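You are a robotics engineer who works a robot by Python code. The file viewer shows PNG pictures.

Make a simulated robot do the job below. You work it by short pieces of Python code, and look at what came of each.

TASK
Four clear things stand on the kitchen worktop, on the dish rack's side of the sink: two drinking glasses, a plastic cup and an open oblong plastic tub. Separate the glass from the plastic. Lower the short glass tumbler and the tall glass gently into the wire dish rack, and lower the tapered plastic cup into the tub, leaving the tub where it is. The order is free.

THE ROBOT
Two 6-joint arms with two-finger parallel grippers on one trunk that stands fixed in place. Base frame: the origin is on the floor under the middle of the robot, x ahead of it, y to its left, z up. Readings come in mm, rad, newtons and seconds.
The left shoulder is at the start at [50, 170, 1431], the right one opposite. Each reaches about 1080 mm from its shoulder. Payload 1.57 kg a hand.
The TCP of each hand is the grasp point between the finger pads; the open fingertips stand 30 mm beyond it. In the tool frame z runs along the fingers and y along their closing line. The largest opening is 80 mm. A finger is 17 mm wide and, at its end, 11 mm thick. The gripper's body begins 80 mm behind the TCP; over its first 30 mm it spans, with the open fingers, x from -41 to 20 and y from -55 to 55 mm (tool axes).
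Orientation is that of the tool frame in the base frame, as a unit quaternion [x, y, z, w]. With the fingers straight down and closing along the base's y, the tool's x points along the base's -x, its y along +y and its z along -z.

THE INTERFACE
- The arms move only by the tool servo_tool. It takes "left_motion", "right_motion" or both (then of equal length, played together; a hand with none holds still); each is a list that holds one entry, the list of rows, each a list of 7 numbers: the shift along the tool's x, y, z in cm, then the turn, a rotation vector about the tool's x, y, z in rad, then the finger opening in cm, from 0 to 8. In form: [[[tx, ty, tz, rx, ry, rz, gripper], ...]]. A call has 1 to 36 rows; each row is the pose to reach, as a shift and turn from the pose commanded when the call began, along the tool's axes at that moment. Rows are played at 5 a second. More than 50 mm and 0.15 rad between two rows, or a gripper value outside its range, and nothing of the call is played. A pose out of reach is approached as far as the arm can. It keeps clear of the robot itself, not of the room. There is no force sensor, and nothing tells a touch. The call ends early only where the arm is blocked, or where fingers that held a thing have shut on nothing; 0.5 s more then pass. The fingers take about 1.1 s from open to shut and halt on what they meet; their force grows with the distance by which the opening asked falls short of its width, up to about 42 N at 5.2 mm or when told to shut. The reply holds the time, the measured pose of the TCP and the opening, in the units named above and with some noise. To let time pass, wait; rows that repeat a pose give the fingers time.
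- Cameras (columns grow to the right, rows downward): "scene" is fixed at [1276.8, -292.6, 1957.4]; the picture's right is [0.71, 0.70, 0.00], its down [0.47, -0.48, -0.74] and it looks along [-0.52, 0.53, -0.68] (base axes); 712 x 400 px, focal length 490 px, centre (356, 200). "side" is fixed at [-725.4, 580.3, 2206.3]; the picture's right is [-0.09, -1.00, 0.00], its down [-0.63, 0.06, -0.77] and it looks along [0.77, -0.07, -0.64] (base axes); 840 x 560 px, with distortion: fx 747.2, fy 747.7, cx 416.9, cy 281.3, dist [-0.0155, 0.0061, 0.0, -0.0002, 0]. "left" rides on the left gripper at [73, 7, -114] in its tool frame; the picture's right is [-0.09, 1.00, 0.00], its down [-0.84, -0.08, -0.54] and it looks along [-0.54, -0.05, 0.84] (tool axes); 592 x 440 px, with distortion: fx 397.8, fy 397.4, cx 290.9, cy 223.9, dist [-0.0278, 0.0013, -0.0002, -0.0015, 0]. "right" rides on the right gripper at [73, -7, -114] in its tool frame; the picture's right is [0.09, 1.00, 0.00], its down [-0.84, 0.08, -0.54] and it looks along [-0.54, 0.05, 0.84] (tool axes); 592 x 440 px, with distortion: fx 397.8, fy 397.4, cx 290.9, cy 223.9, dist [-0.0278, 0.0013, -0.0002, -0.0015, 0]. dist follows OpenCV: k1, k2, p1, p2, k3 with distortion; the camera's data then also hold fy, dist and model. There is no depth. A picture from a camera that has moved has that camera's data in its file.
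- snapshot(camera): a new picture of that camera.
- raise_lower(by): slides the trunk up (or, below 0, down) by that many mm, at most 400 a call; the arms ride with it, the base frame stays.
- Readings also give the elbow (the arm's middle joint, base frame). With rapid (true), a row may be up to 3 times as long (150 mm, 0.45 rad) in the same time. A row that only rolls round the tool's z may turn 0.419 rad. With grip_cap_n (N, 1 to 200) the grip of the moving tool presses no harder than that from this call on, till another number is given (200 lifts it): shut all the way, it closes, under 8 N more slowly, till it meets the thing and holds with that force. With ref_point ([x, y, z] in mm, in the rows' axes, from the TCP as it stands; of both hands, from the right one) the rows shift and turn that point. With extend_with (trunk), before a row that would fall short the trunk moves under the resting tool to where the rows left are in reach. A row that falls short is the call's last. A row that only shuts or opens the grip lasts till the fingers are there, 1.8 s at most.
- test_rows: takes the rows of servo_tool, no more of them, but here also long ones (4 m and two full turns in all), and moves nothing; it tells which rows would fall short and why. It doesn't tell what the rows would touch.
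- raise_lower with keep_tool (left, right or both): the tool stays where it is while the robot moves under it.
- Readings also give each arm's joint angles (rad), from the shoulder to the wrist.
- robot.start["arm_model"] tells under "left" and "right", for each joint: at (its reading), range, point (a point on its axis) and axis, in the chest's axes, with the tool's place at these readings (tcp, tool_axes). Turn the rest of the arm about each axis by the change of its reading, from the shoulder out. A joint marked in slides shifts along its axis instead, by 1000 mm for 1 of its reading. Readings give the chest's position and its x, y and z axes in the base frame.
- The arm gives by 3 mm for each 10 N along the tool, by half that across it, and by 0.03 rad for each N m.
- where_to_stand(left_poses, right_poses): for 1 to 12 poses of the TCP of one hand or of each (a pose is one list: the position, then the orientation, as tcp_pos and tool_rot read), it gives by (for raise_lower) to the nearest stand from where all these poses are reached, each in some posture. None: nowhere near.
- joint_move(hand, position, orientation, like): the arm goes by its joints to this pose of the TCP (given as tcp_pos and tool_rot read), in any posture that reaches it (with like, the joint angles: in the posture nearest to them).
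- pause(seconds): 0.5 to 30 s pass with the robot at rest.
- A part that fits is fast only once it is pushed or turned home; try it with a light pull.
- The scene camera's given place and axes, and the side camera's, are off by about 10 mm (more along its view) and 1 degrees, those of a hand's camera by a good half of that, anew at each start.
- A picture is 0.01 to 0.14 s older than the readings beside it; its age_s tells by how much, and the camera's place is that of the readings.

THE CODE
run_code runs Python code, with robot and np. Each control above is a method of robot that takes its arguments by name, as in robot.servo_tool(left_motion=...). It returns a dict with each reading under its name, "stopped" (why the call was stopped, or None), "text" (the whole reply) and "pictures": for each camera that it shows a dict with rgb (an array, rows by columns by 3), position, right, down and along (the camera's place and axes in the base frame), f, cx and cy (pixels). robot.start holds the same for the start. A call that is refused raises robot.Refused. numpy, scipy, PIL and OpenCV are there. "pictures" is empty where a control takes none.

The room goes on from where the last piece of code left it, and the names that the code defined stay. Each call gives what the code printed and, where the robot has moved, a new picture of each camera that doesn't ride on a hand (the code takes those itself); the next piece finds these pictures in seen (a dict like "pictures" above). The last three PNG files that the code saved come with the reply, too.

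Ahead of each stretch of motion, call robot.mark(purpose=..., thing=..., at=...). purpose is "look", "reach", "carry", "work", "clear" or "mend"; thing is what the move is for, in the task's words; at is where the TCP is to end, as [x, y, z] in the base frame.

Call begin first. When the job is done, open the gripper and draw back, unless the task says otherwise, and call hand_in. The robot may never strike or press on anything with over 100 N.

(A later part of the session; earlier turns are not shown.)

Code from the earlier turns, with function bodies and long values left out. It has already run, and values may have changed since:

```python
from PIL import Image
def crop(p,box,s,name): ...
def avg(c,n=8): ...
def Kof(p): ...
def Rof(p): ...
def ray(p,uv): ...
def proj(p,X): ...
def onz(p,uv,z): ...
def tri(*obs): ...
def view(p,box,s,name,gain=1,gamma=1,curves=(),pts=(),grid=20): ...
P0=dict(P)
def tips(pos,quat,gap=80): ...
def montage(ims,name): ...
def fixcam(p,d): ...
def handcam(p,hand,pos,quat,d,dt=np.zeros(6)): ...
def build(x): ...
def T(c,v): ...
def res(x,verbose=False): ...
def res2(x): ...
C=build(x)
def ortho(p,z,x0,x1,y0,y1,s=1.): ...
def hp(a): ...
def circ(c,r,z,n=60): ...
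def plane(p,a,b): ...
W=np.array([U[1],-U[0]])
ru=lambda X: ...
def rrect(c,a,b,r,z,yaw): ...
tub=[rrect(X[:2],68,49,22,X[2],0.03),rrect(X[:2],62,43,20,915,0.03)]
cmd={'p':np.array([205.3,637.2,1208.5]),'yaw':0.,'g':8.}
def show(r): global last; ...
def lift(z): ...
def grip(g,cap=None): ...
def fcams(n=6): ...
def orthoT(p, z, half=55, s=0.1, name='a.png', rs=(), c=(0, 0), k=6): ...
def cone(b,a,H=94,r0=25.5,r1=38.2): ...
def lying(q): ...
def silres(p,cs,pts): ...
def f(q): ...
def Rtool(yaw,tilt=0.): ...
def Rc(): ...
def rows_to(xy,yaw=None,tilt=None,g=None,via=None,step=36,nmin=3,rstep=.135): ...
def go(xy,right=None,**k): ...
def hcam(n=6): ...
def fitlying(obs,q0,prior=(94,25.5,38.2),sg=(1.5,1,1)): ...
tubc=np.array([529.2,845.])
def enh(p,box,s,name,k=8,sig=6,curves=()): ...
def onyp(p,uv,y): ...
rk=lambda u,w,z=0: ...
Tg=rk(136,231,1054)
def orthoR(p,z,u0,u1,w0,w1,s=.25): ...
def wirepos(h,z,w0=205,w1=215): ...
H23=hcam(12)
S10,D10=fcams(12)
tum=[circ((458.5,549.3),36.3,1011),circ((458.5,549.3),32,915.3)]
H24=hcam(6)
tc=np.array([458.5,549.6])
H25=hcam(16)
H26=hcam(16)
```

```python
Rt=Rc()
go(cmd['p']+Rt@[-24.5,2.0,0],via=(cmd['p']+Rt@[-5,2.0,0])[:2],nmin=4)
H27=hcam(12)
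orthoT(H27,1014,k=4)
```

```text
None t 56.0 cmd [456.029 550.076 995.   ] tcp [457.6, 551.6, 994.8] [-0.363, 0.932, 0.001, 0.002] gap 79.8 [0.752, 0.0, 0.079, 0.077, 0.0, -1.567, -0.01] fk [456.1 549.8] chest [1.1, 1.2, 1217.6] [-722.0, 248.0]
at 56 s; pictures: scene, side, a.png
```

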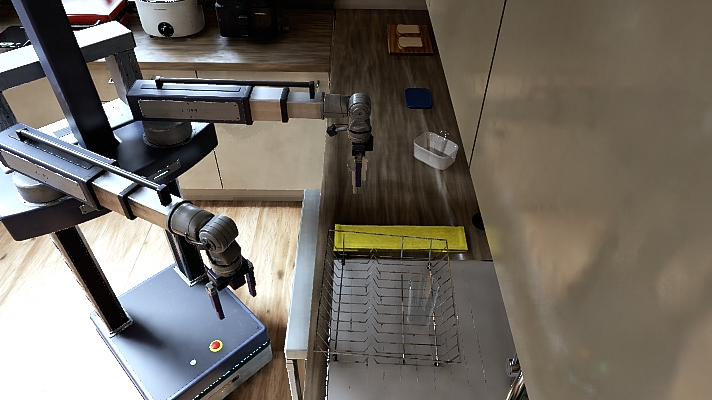

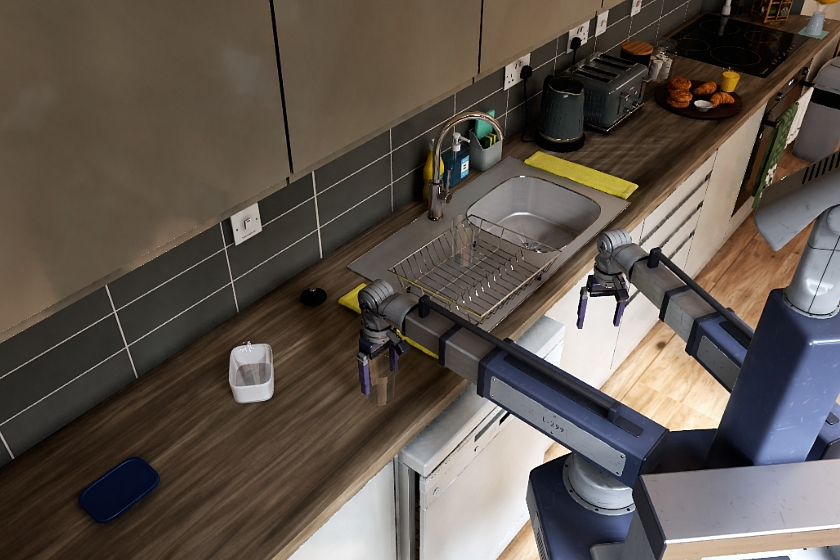

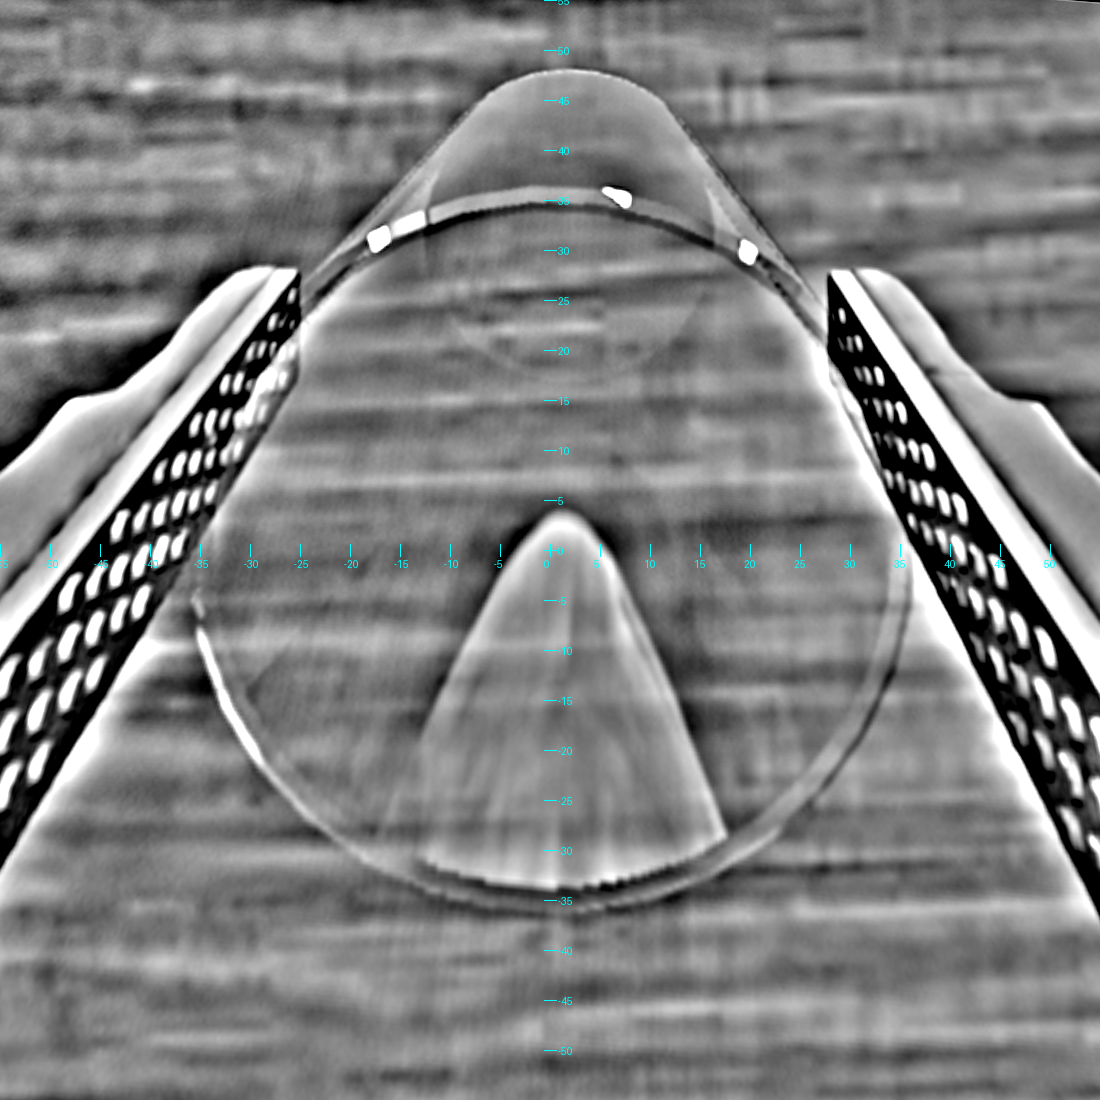

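```python
r=grip(0,16)
H28=hcam(8)
assert 66<r['left_finger_gap']<76
Tg2=rk(266.8,230,1019.7)
robot.mark(purpose='carry',thing='short glass tumbler',at=[float(v) for v in Tg2])
r=lift(1110)
assert 66<r['left_finger_gap']<76
go(Tg2,step=42)
H29=hcam(12)
wires=[np.array([rk(18.8+26.08*k,w,939) for w in np.linspace(170,280,8)]) for k in range(3,13)]
view(H29,(0,0,592,440),2,'a.png',gamma=.75,gain=1.2,curves=wires+[circ(cmd['p'],32,940),circ(Tg,27,940)])
montage([enh(H28,(160,30,440,350),3,'/tmp/t.jpg',k=4),enh(H29,(160,30,440,350),3,'/tmp/t.jpg',k=4)],'b.png')
print(wirepos(H29,939,197,204).round(1))
```

```text
None t 56.9 cmd [456.029 550.076 995.   ] tcp [455.8, 551.1, 996.4] [-0.363, 0.932, 0.0, 0.003] gap 73.3 [0.754, 0.0, 0.079, 0.077, 0.0, -1.567, -0.012] fk [455.3 550.6] chest [1.2, 1.1, 1217.6] [-722.0, 248.0]
None t 58.8 cmd [ 456.029  550.076 1110.   ] tcp [456.4, 550.9, 1112.2] [-0.363, 0.932, -0.001, 0.002] gap 73.3 [0.752, 0.0, 0.079, 0.077, 0.0, -1.569, -0.012] fk [456.1 549.8] chest [0.6, -0.2, 1332.3] [-837.0, 133.0]
None t 62.7 cmd [ 824.797  392.899 1110.   ] tcp [824.3, 395.6, 1111.1] [-0.363, 0.932, 0.0, 0.001] gap 73.3 [0.283, 0.0, 0.202, 0.202, 0.0, -1.567, 0.459] fk [822.  394.5] chest [1.9, -0.3, 1331.9] [-837.0, 133.0]
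[ 15.8  41.8  68.4  95.4 121.6 147.9 174.1 199.6 225.6 252.  278.5 306. ]
at 63 s; pictures: scene, side, a.png, b.png
```

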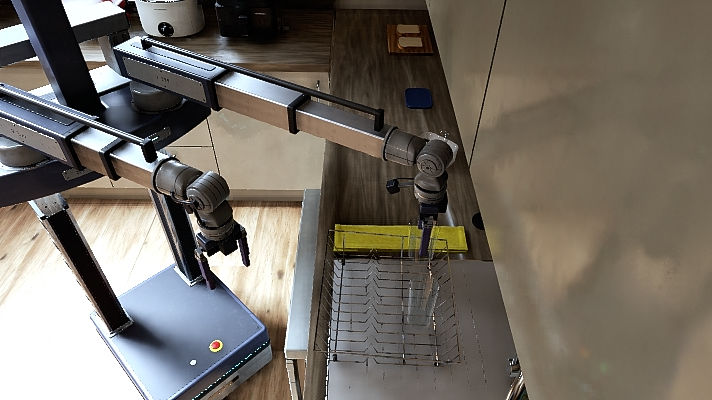

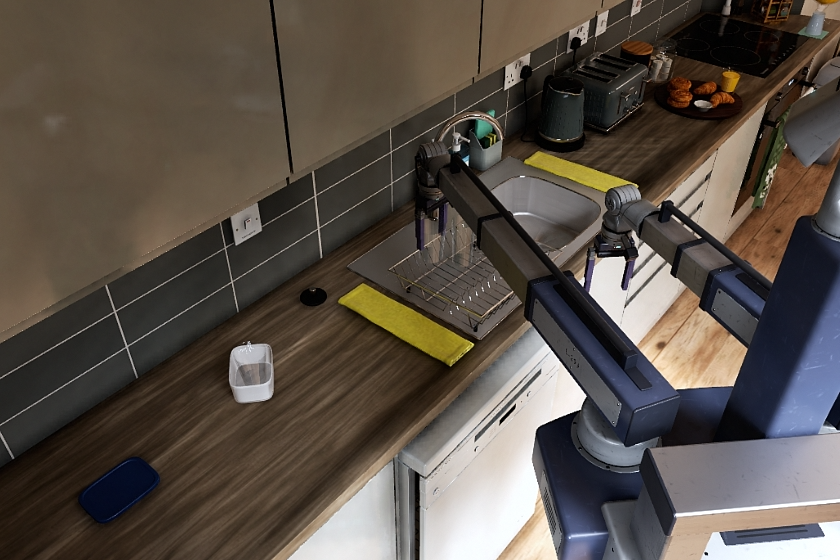

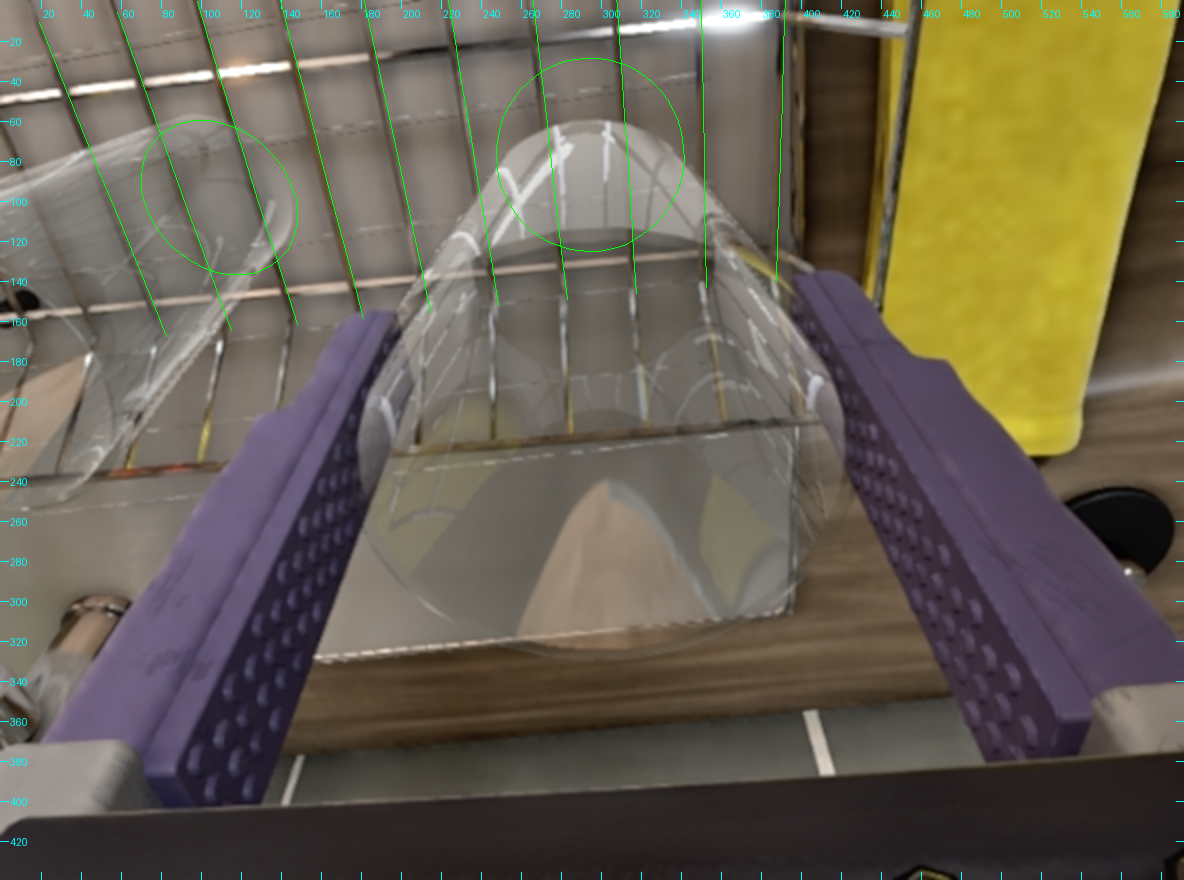

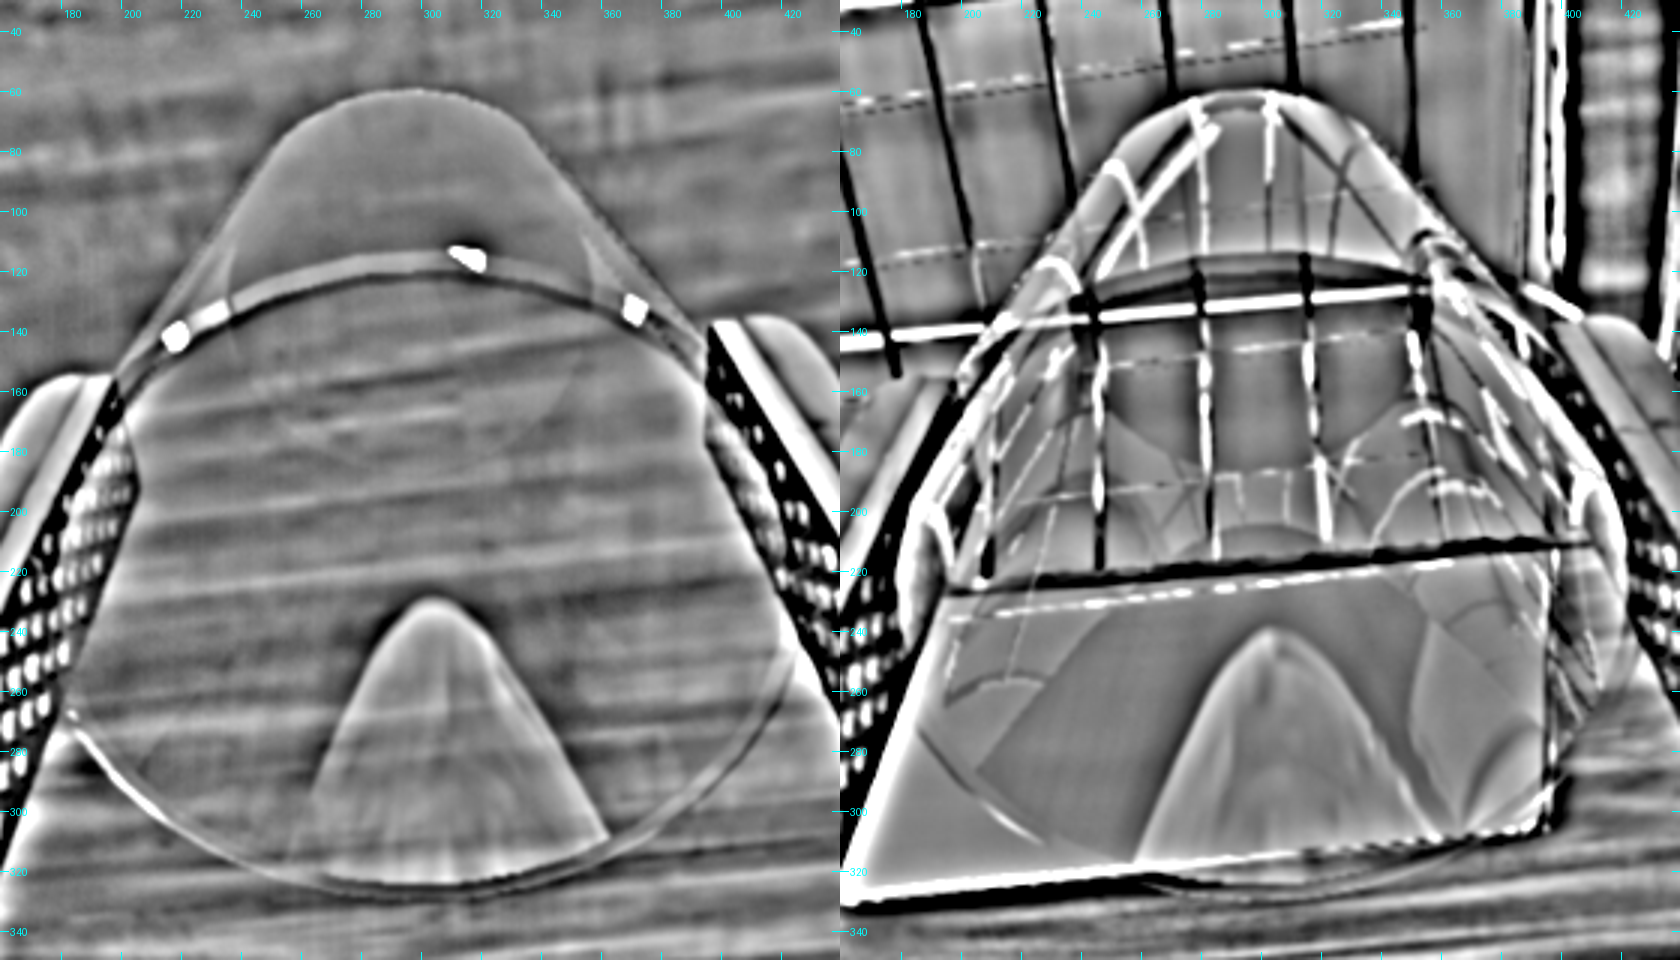

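```python
lift(1029)
H30=hcam(8)
lift(1019.8)
H31=hcam(12)
view(H31,(0,0,592,440),2,'a.png',gamma=.75,gain=1.2,curves=[circ(cmd['p'],32,940)])
montage([enh(H30,(160,30,440,350),3,'/tmp/t.jpg',k=3),enh(H31,(160,30,440,350),3,'/tmp/t.jpg',k=3)],'b.png')
for h in(H29,H30,H31):print(wirepos(h,939,196,204).round(1))
```

```text
None t 64.2 cmd [ 824.797  392.899 1029.   ] tcp [825.4, 394.7, 1029.6] [-0.363, 0.932, 0.0, 0.001] gap 73.3 [0.283, 0.0, 0.202, 0.202, -0.002, -1.569, 0.459] fk [822.  394.5] chest [0.8, 0.1, 1251.0] [-756.0, 214.0]
None t 64.9 cmd [ 824.797  392.899 1019.8  ] tcp [824.5, 394.1, 1020.2] [-0.363, 0.932, 0.0, 0.001] gap 73.3 [0.283, 0.0, 0.202, 0.202, 0.0, -1.569, 0.459] fk [822.  394.5] chest [0.1, 0.4, 1241.1] [-747.0, 223.0]
[ 15.8  41.8  68.5  95.4 121.6 147.9 174.1 199.6 225.6 252.  278.5 306. ]
[ 15.8  41.8  67.8  93.8 120.6 146.6 172.7 199.  224.8 251.  278.2 303.8]
[ 15.8  41.8  67.8  93.8 121.5 146.6 172.8 199.1 224.9 251.1 278.5 303.8]
at 65 s; pictures: scene, side, a.png, b.png
```

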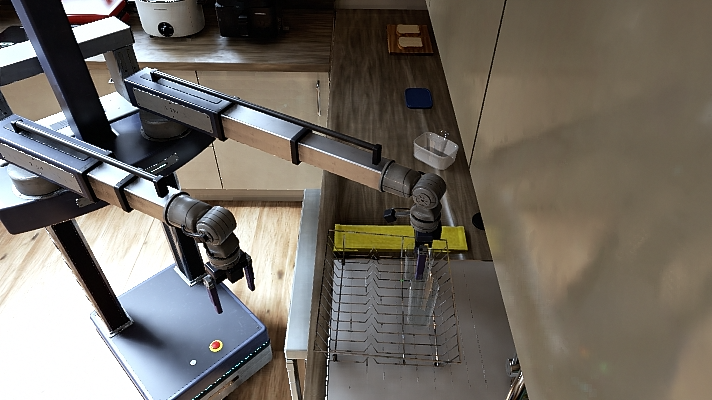

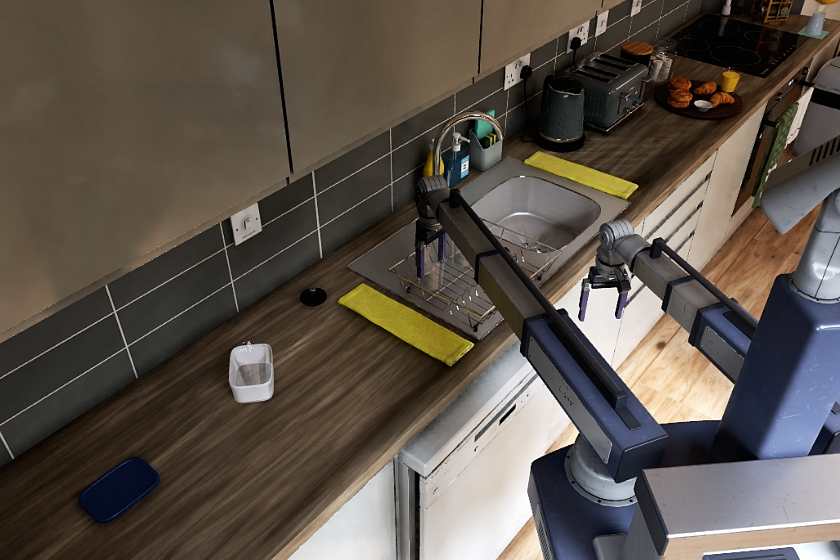

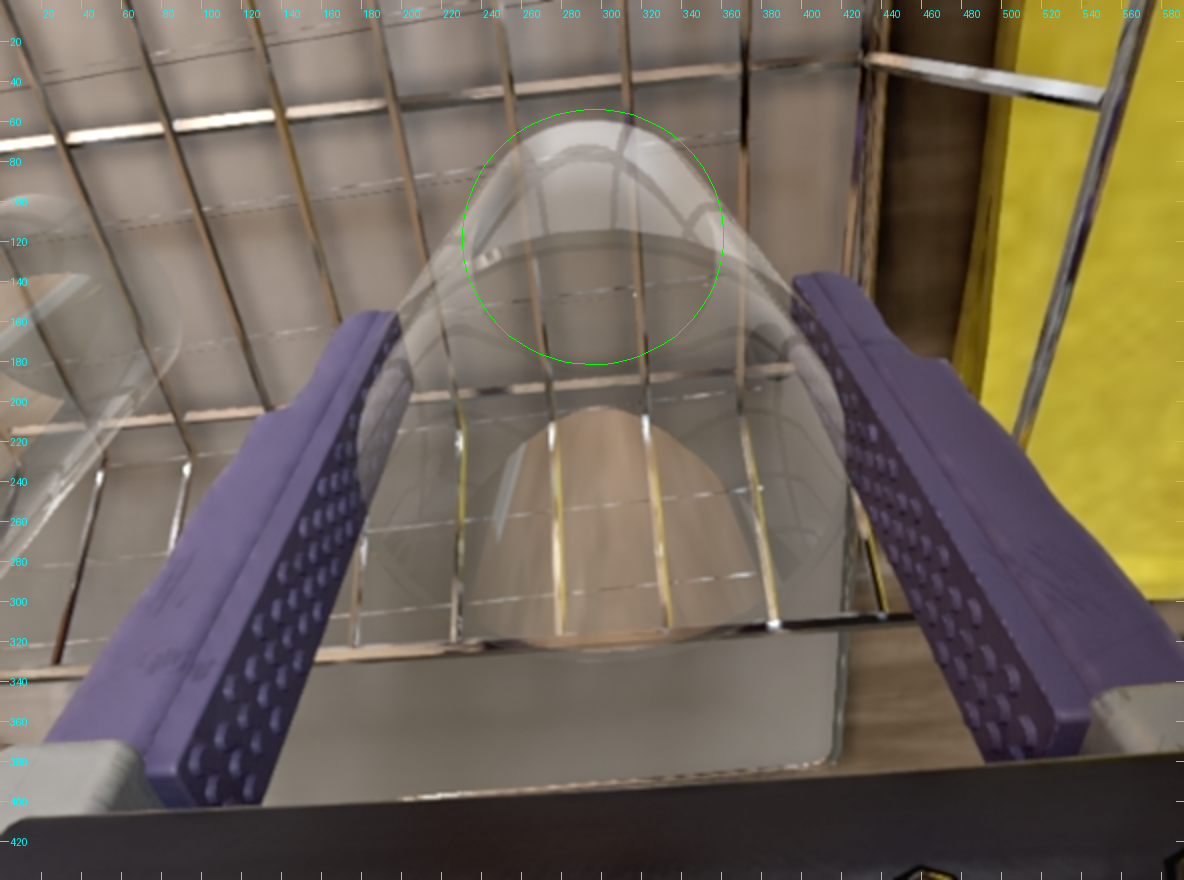

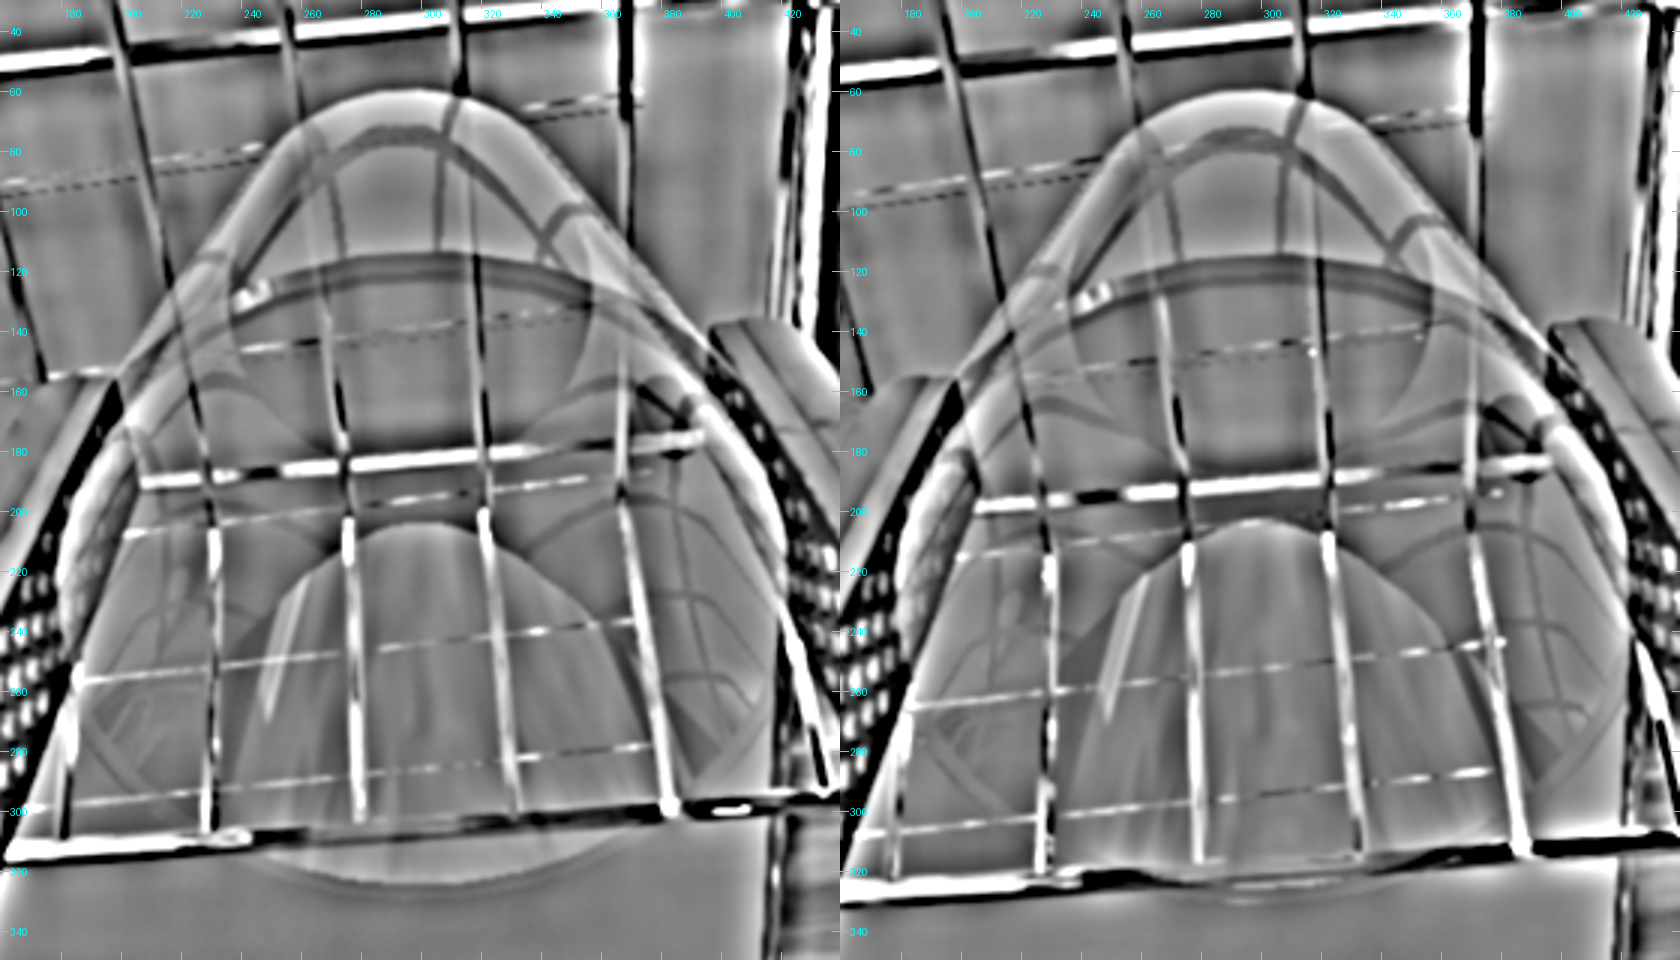

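```python
Cl=rk(266.8,203,1135)
robot.mark(purpose='clear',thing='short glass tumbler',at=[float(v) for v in Cl])
r=grip(8)
H32=hcam(12)
orthoT(H32,1038.7,k=3)
montage([enh(H31,(160,30,440,350),3,'/tmp/t.jpg',k=3),enh(H32,(160,30,440,350),3,'/tmp/t.jpg',k=3)],'b.png')
```

```text
None t 65.6 cmd [ 824.797  392.899 1019.8  ] tcp [824.8, 395.1, 1020.6] [-0.362, 0.932, 0.001, 0.001] gap 79.5 [0.283, 0.0, 0.204, 0.202, 0.0, -1.569, 0.459] fk [823.9 395.1] chest [0.6, 0.7, 1241.2] [-747.0, 223.0]
at 66 s; pictures: scene, side, a.png, b.png
```

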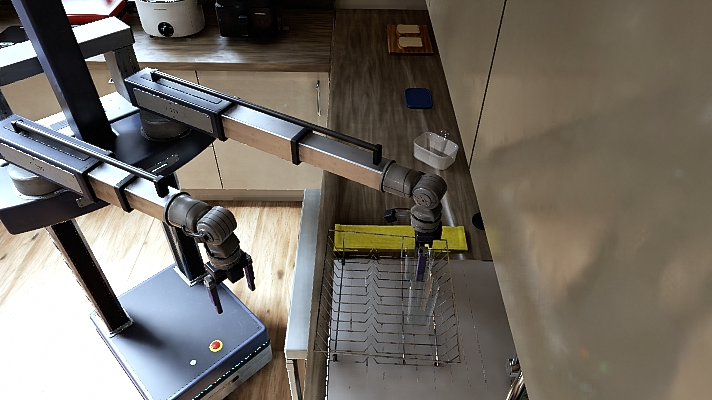

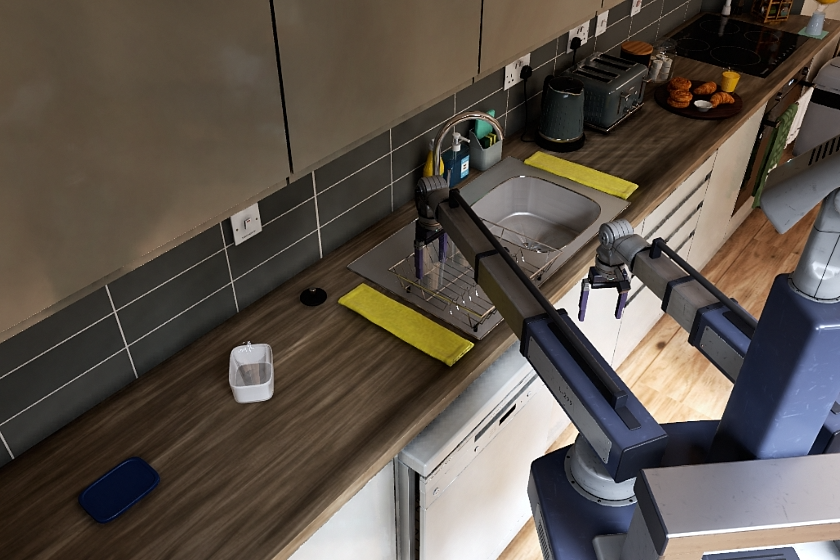

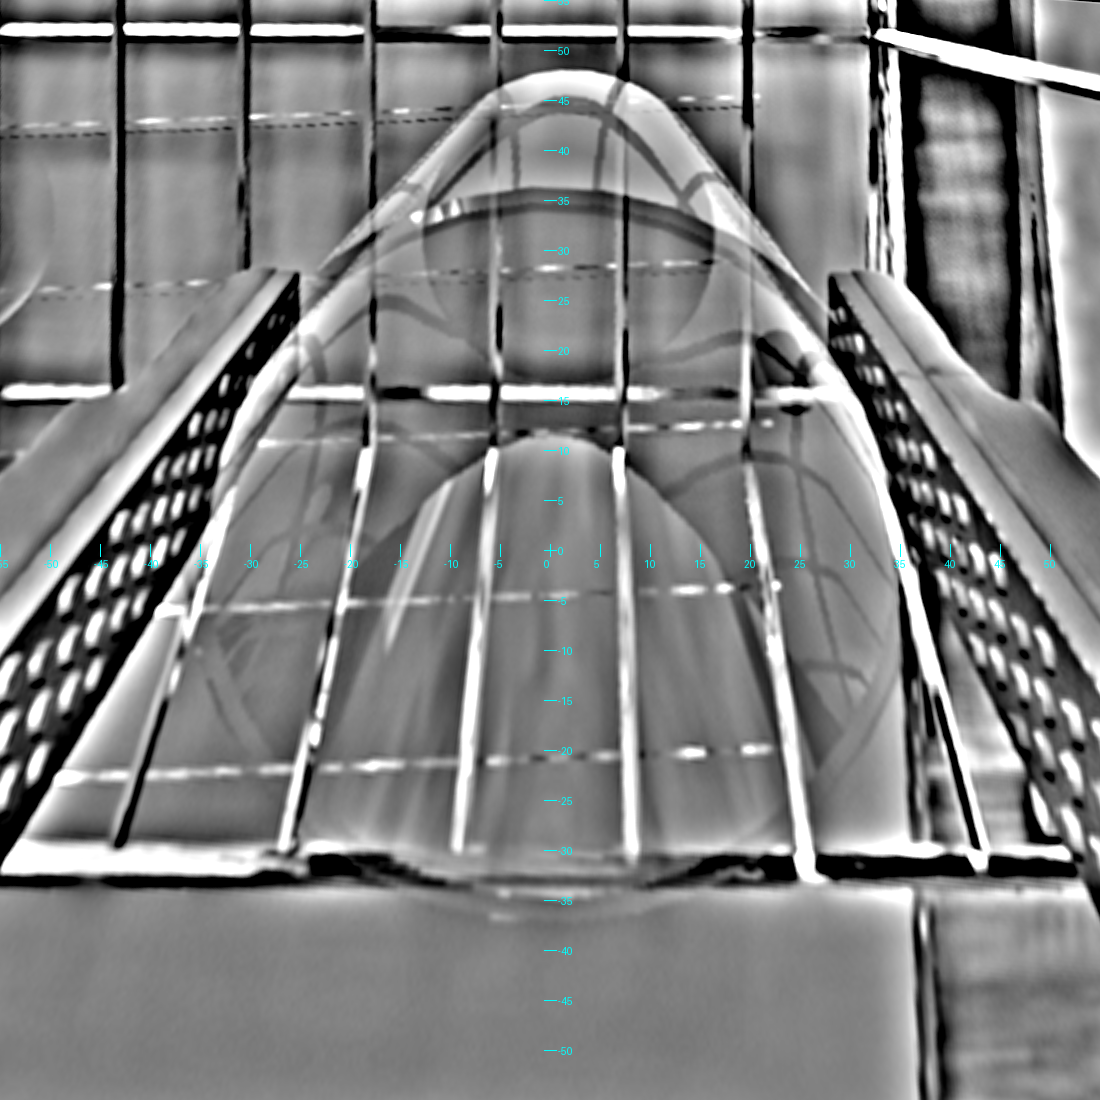

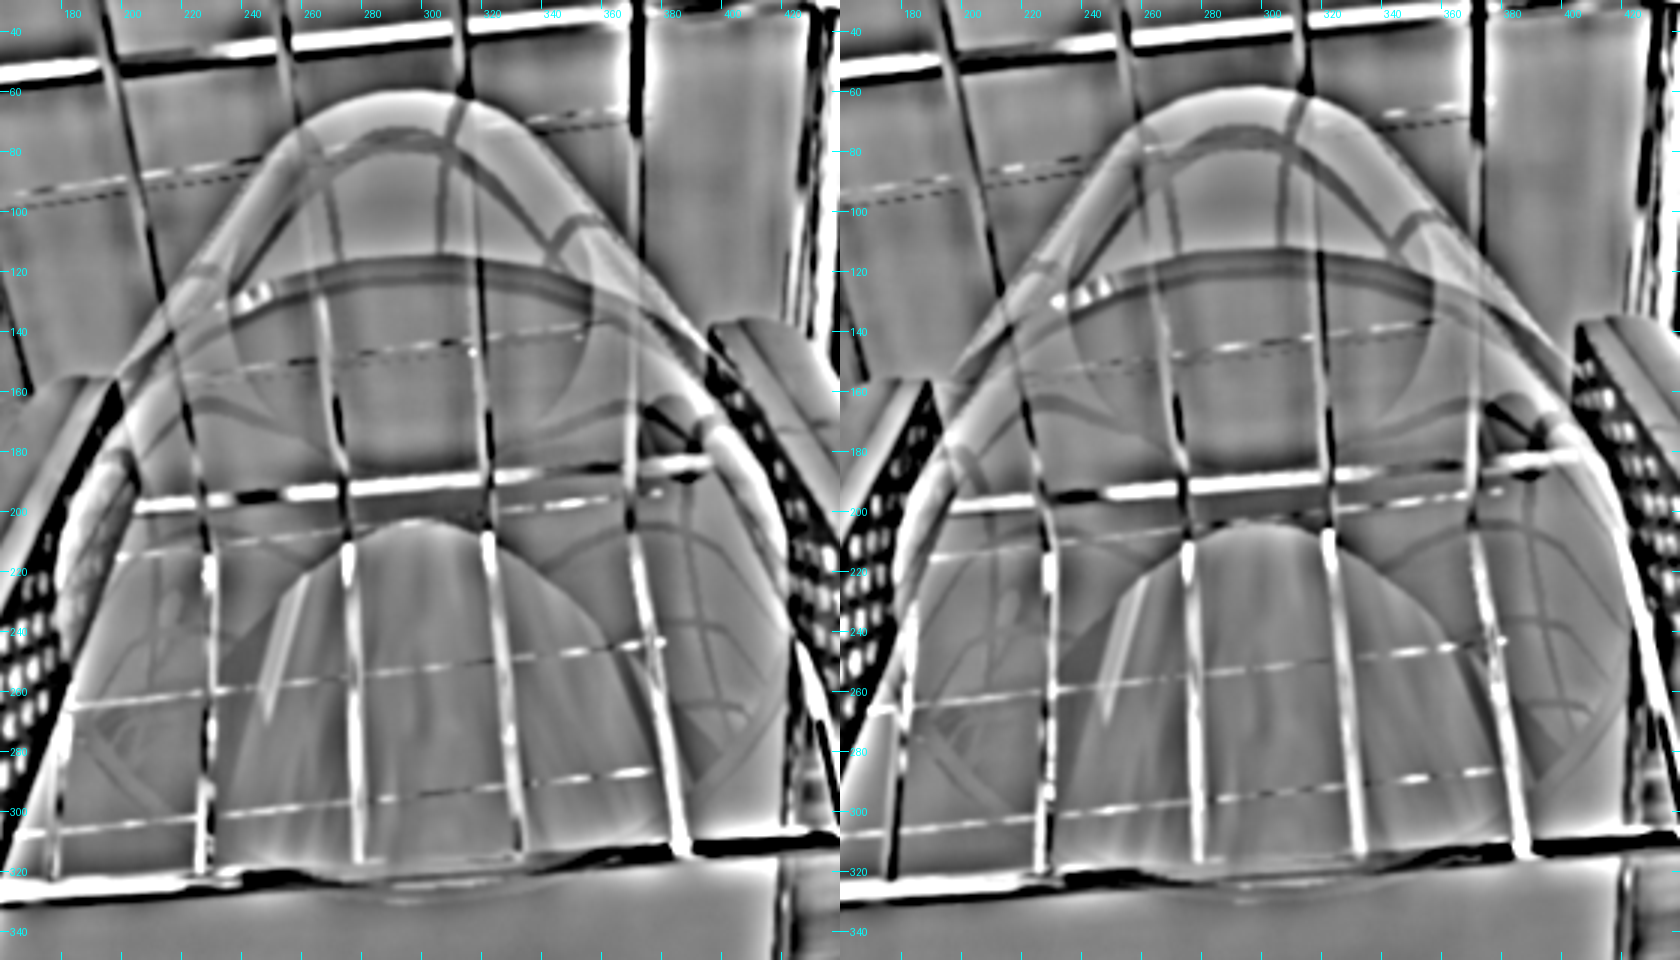

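```python
Cl=rk(266.8,185,1165)
robot.mark(purpose='clear',thing='short glass tumbler',at=[float(v) for v in Cl])
go(Cl,nmin=5)
lift(1165)
H33=hcam(10);S11,D11=fcams(10)
fin=[circ(Tg,27,940),circ(Tg,32.3,1080),circ(Tg2,30,940),circ(Tg2,36.3,1038),circ(tubc,38,1014)]
view(H33,(0,0,592,440),2,'a.png',gamma=.75,gain=1.2)
montage([view(S11,(300,80,500,380),3.5,'/tmp/t.jpg',gamma=.7,gain=1.2,curves=fin+tub[:1]),view(D11,(210,190,570,420),3.5,'/tmp/t.jpg',gamma=.7,gain=1.1,curves=fin+tub[:1])],'b.png')
d=np.clip(128+3*(S11['rgbf']-P0['scene']['rgbf']),0,255).astype(np.uint8);Image.fromarray(d).crop((290,0,540,400)).resize((750,1200)).save('c.png')
```

```text
None t 66.9 cmd [ 791.596  362.523 1019.8  ] tcp [791.6, 364.6, 1019.7] [-0.362, 0.932, 0.001, 0.001] gap 79.5 [0.257, 0.0, 0.183, 0.182, -0.002, -1.569, 0.485] fk [789.9 364.4] chest [0.5, 0.6, 1240.9] [-747.0, 223.0]
None t 68.9 cmd [ 791.596  362.523 1165.   ] tcp [790.8, 363.8, 1166.5] [-0.362, 0.932, 0.001, 0.001] gap 79.5 [0.257, 0.0, 0.183, 0.183, 0.0, -1.569, 0.485] fk [790.8 364.7] chest [0.3, -0.5, 1388.0] [-892.0, 78.0]
at 69 s; pictures: scene, side, a.png, b.png, c.png
```

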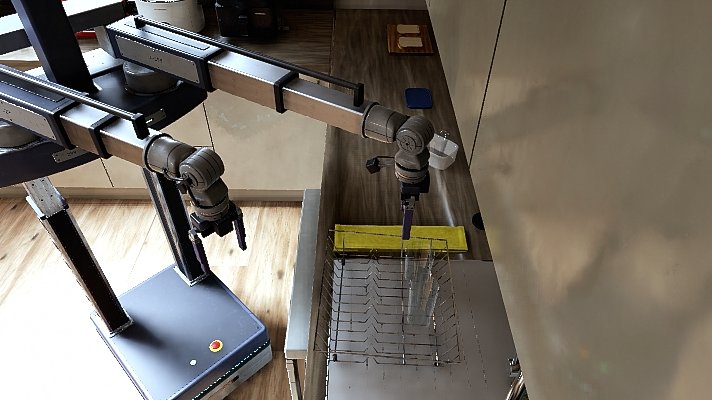

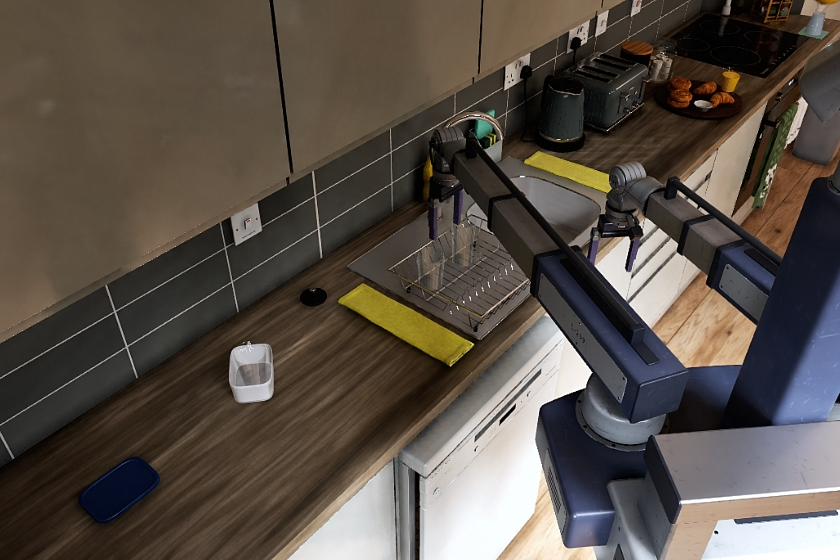

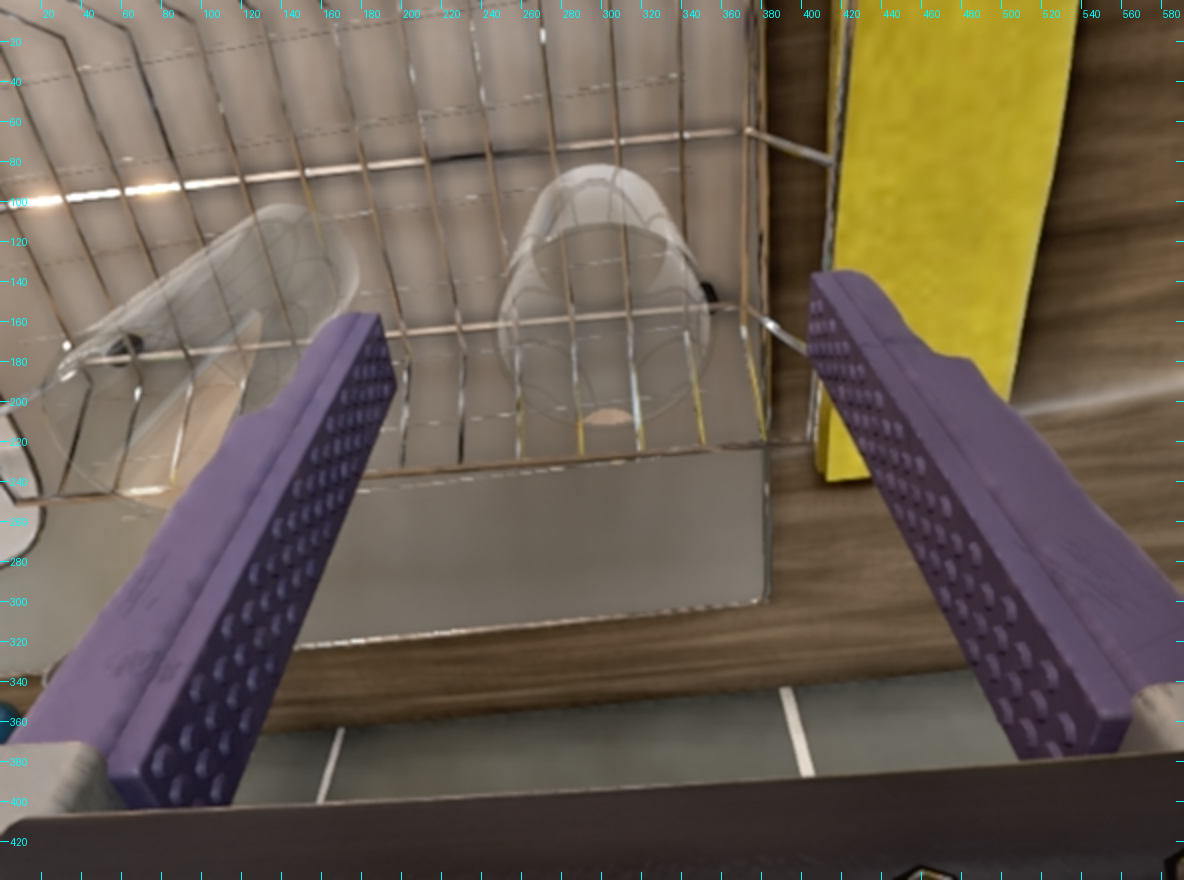

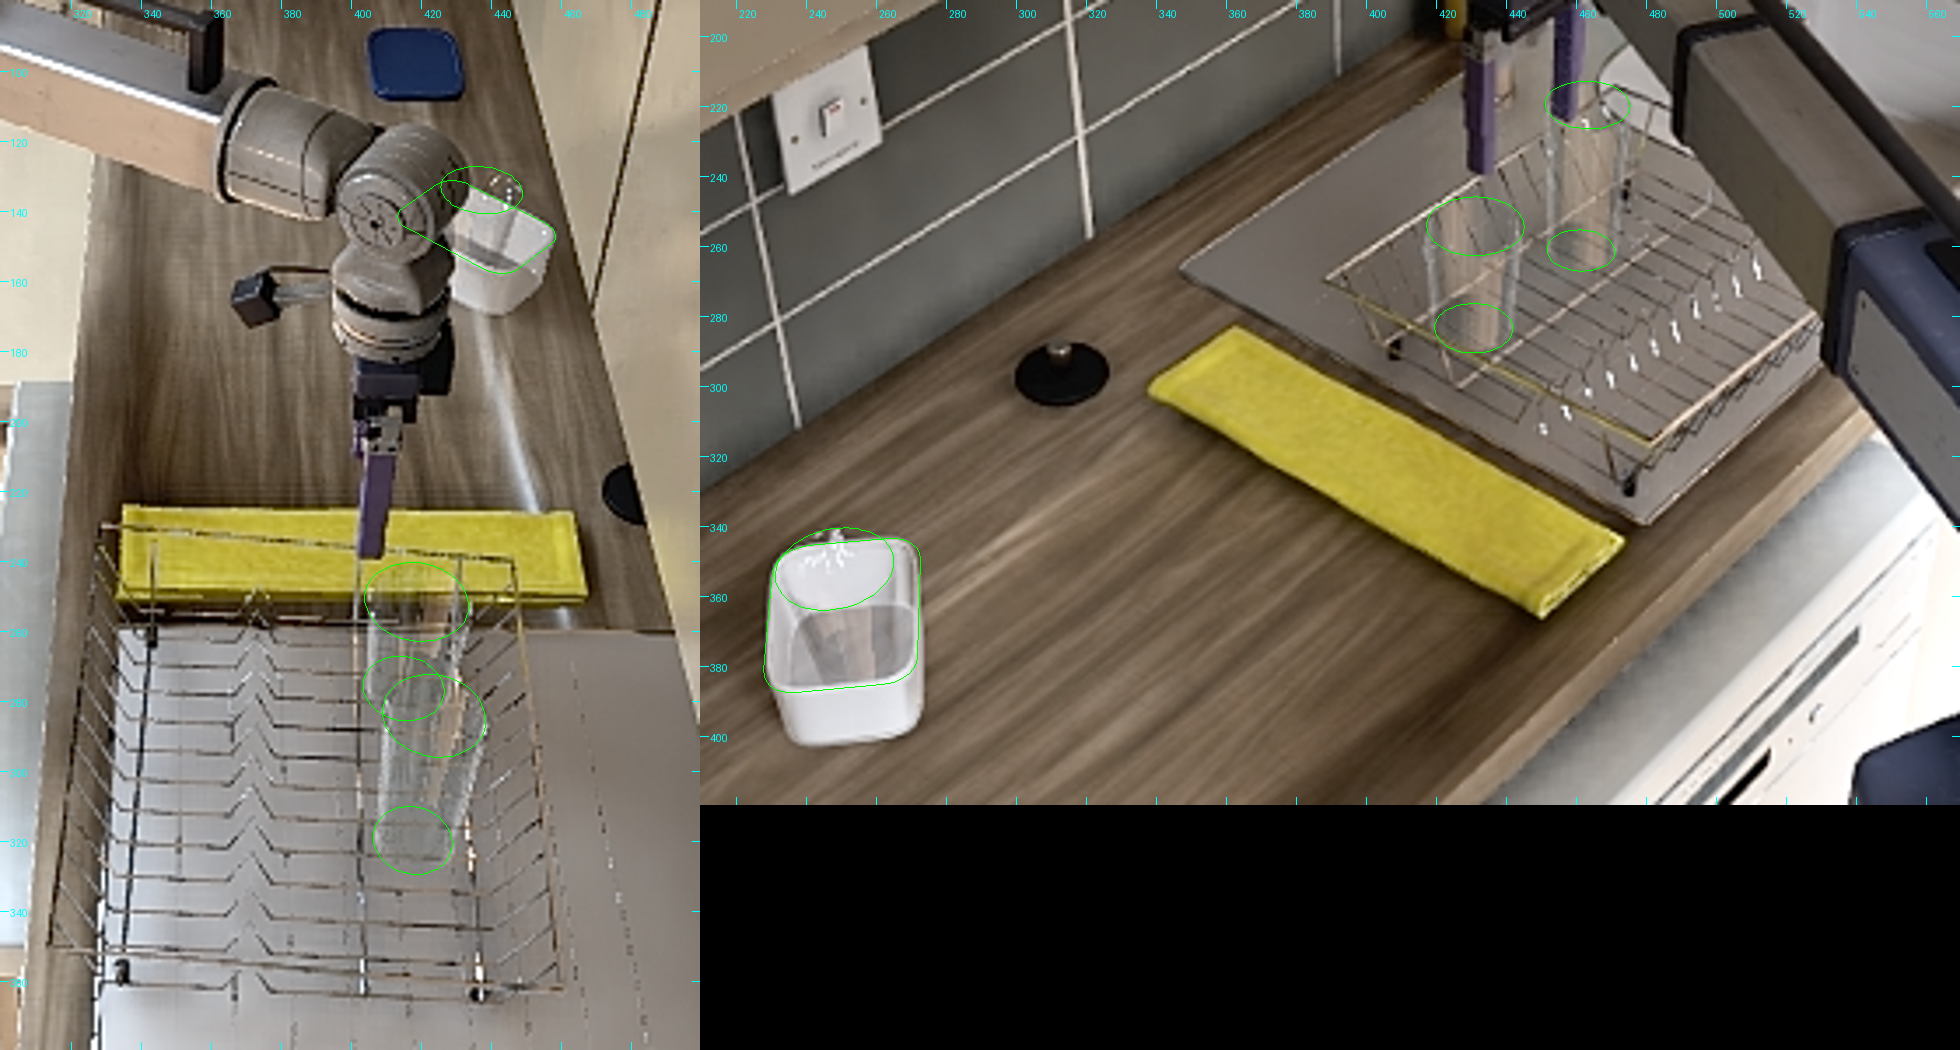

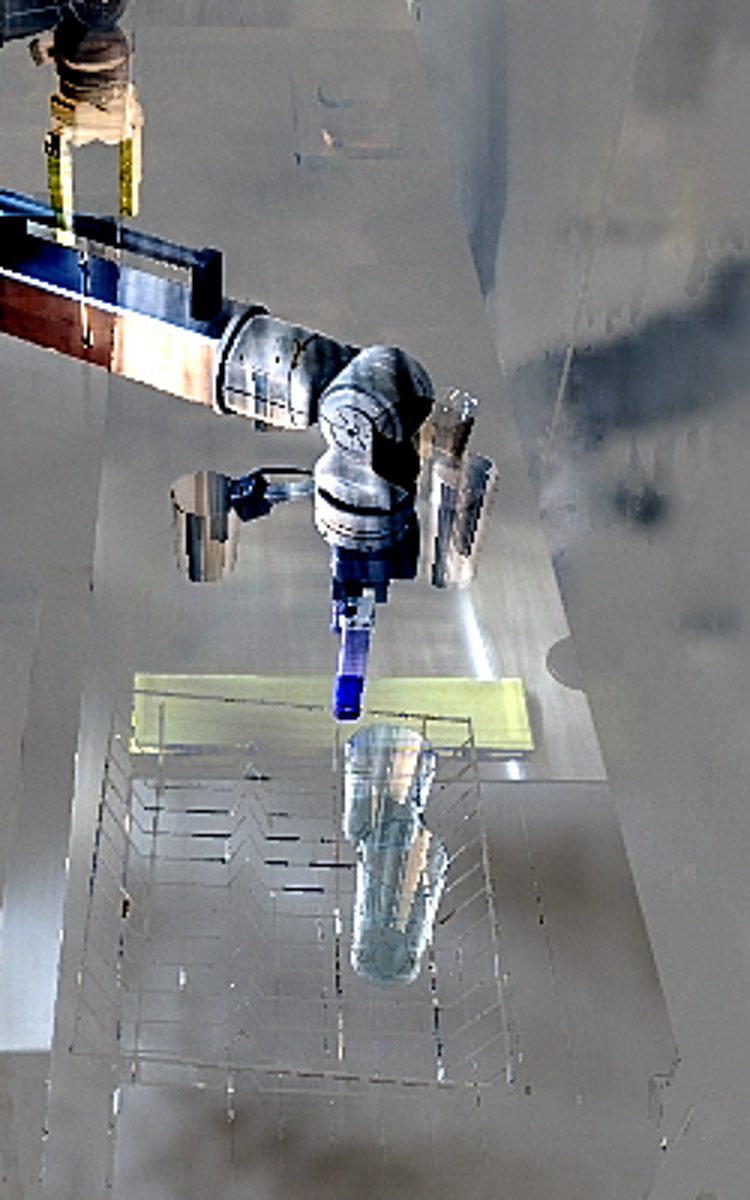

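Request:
hand_in()

```text
Handed in.
```

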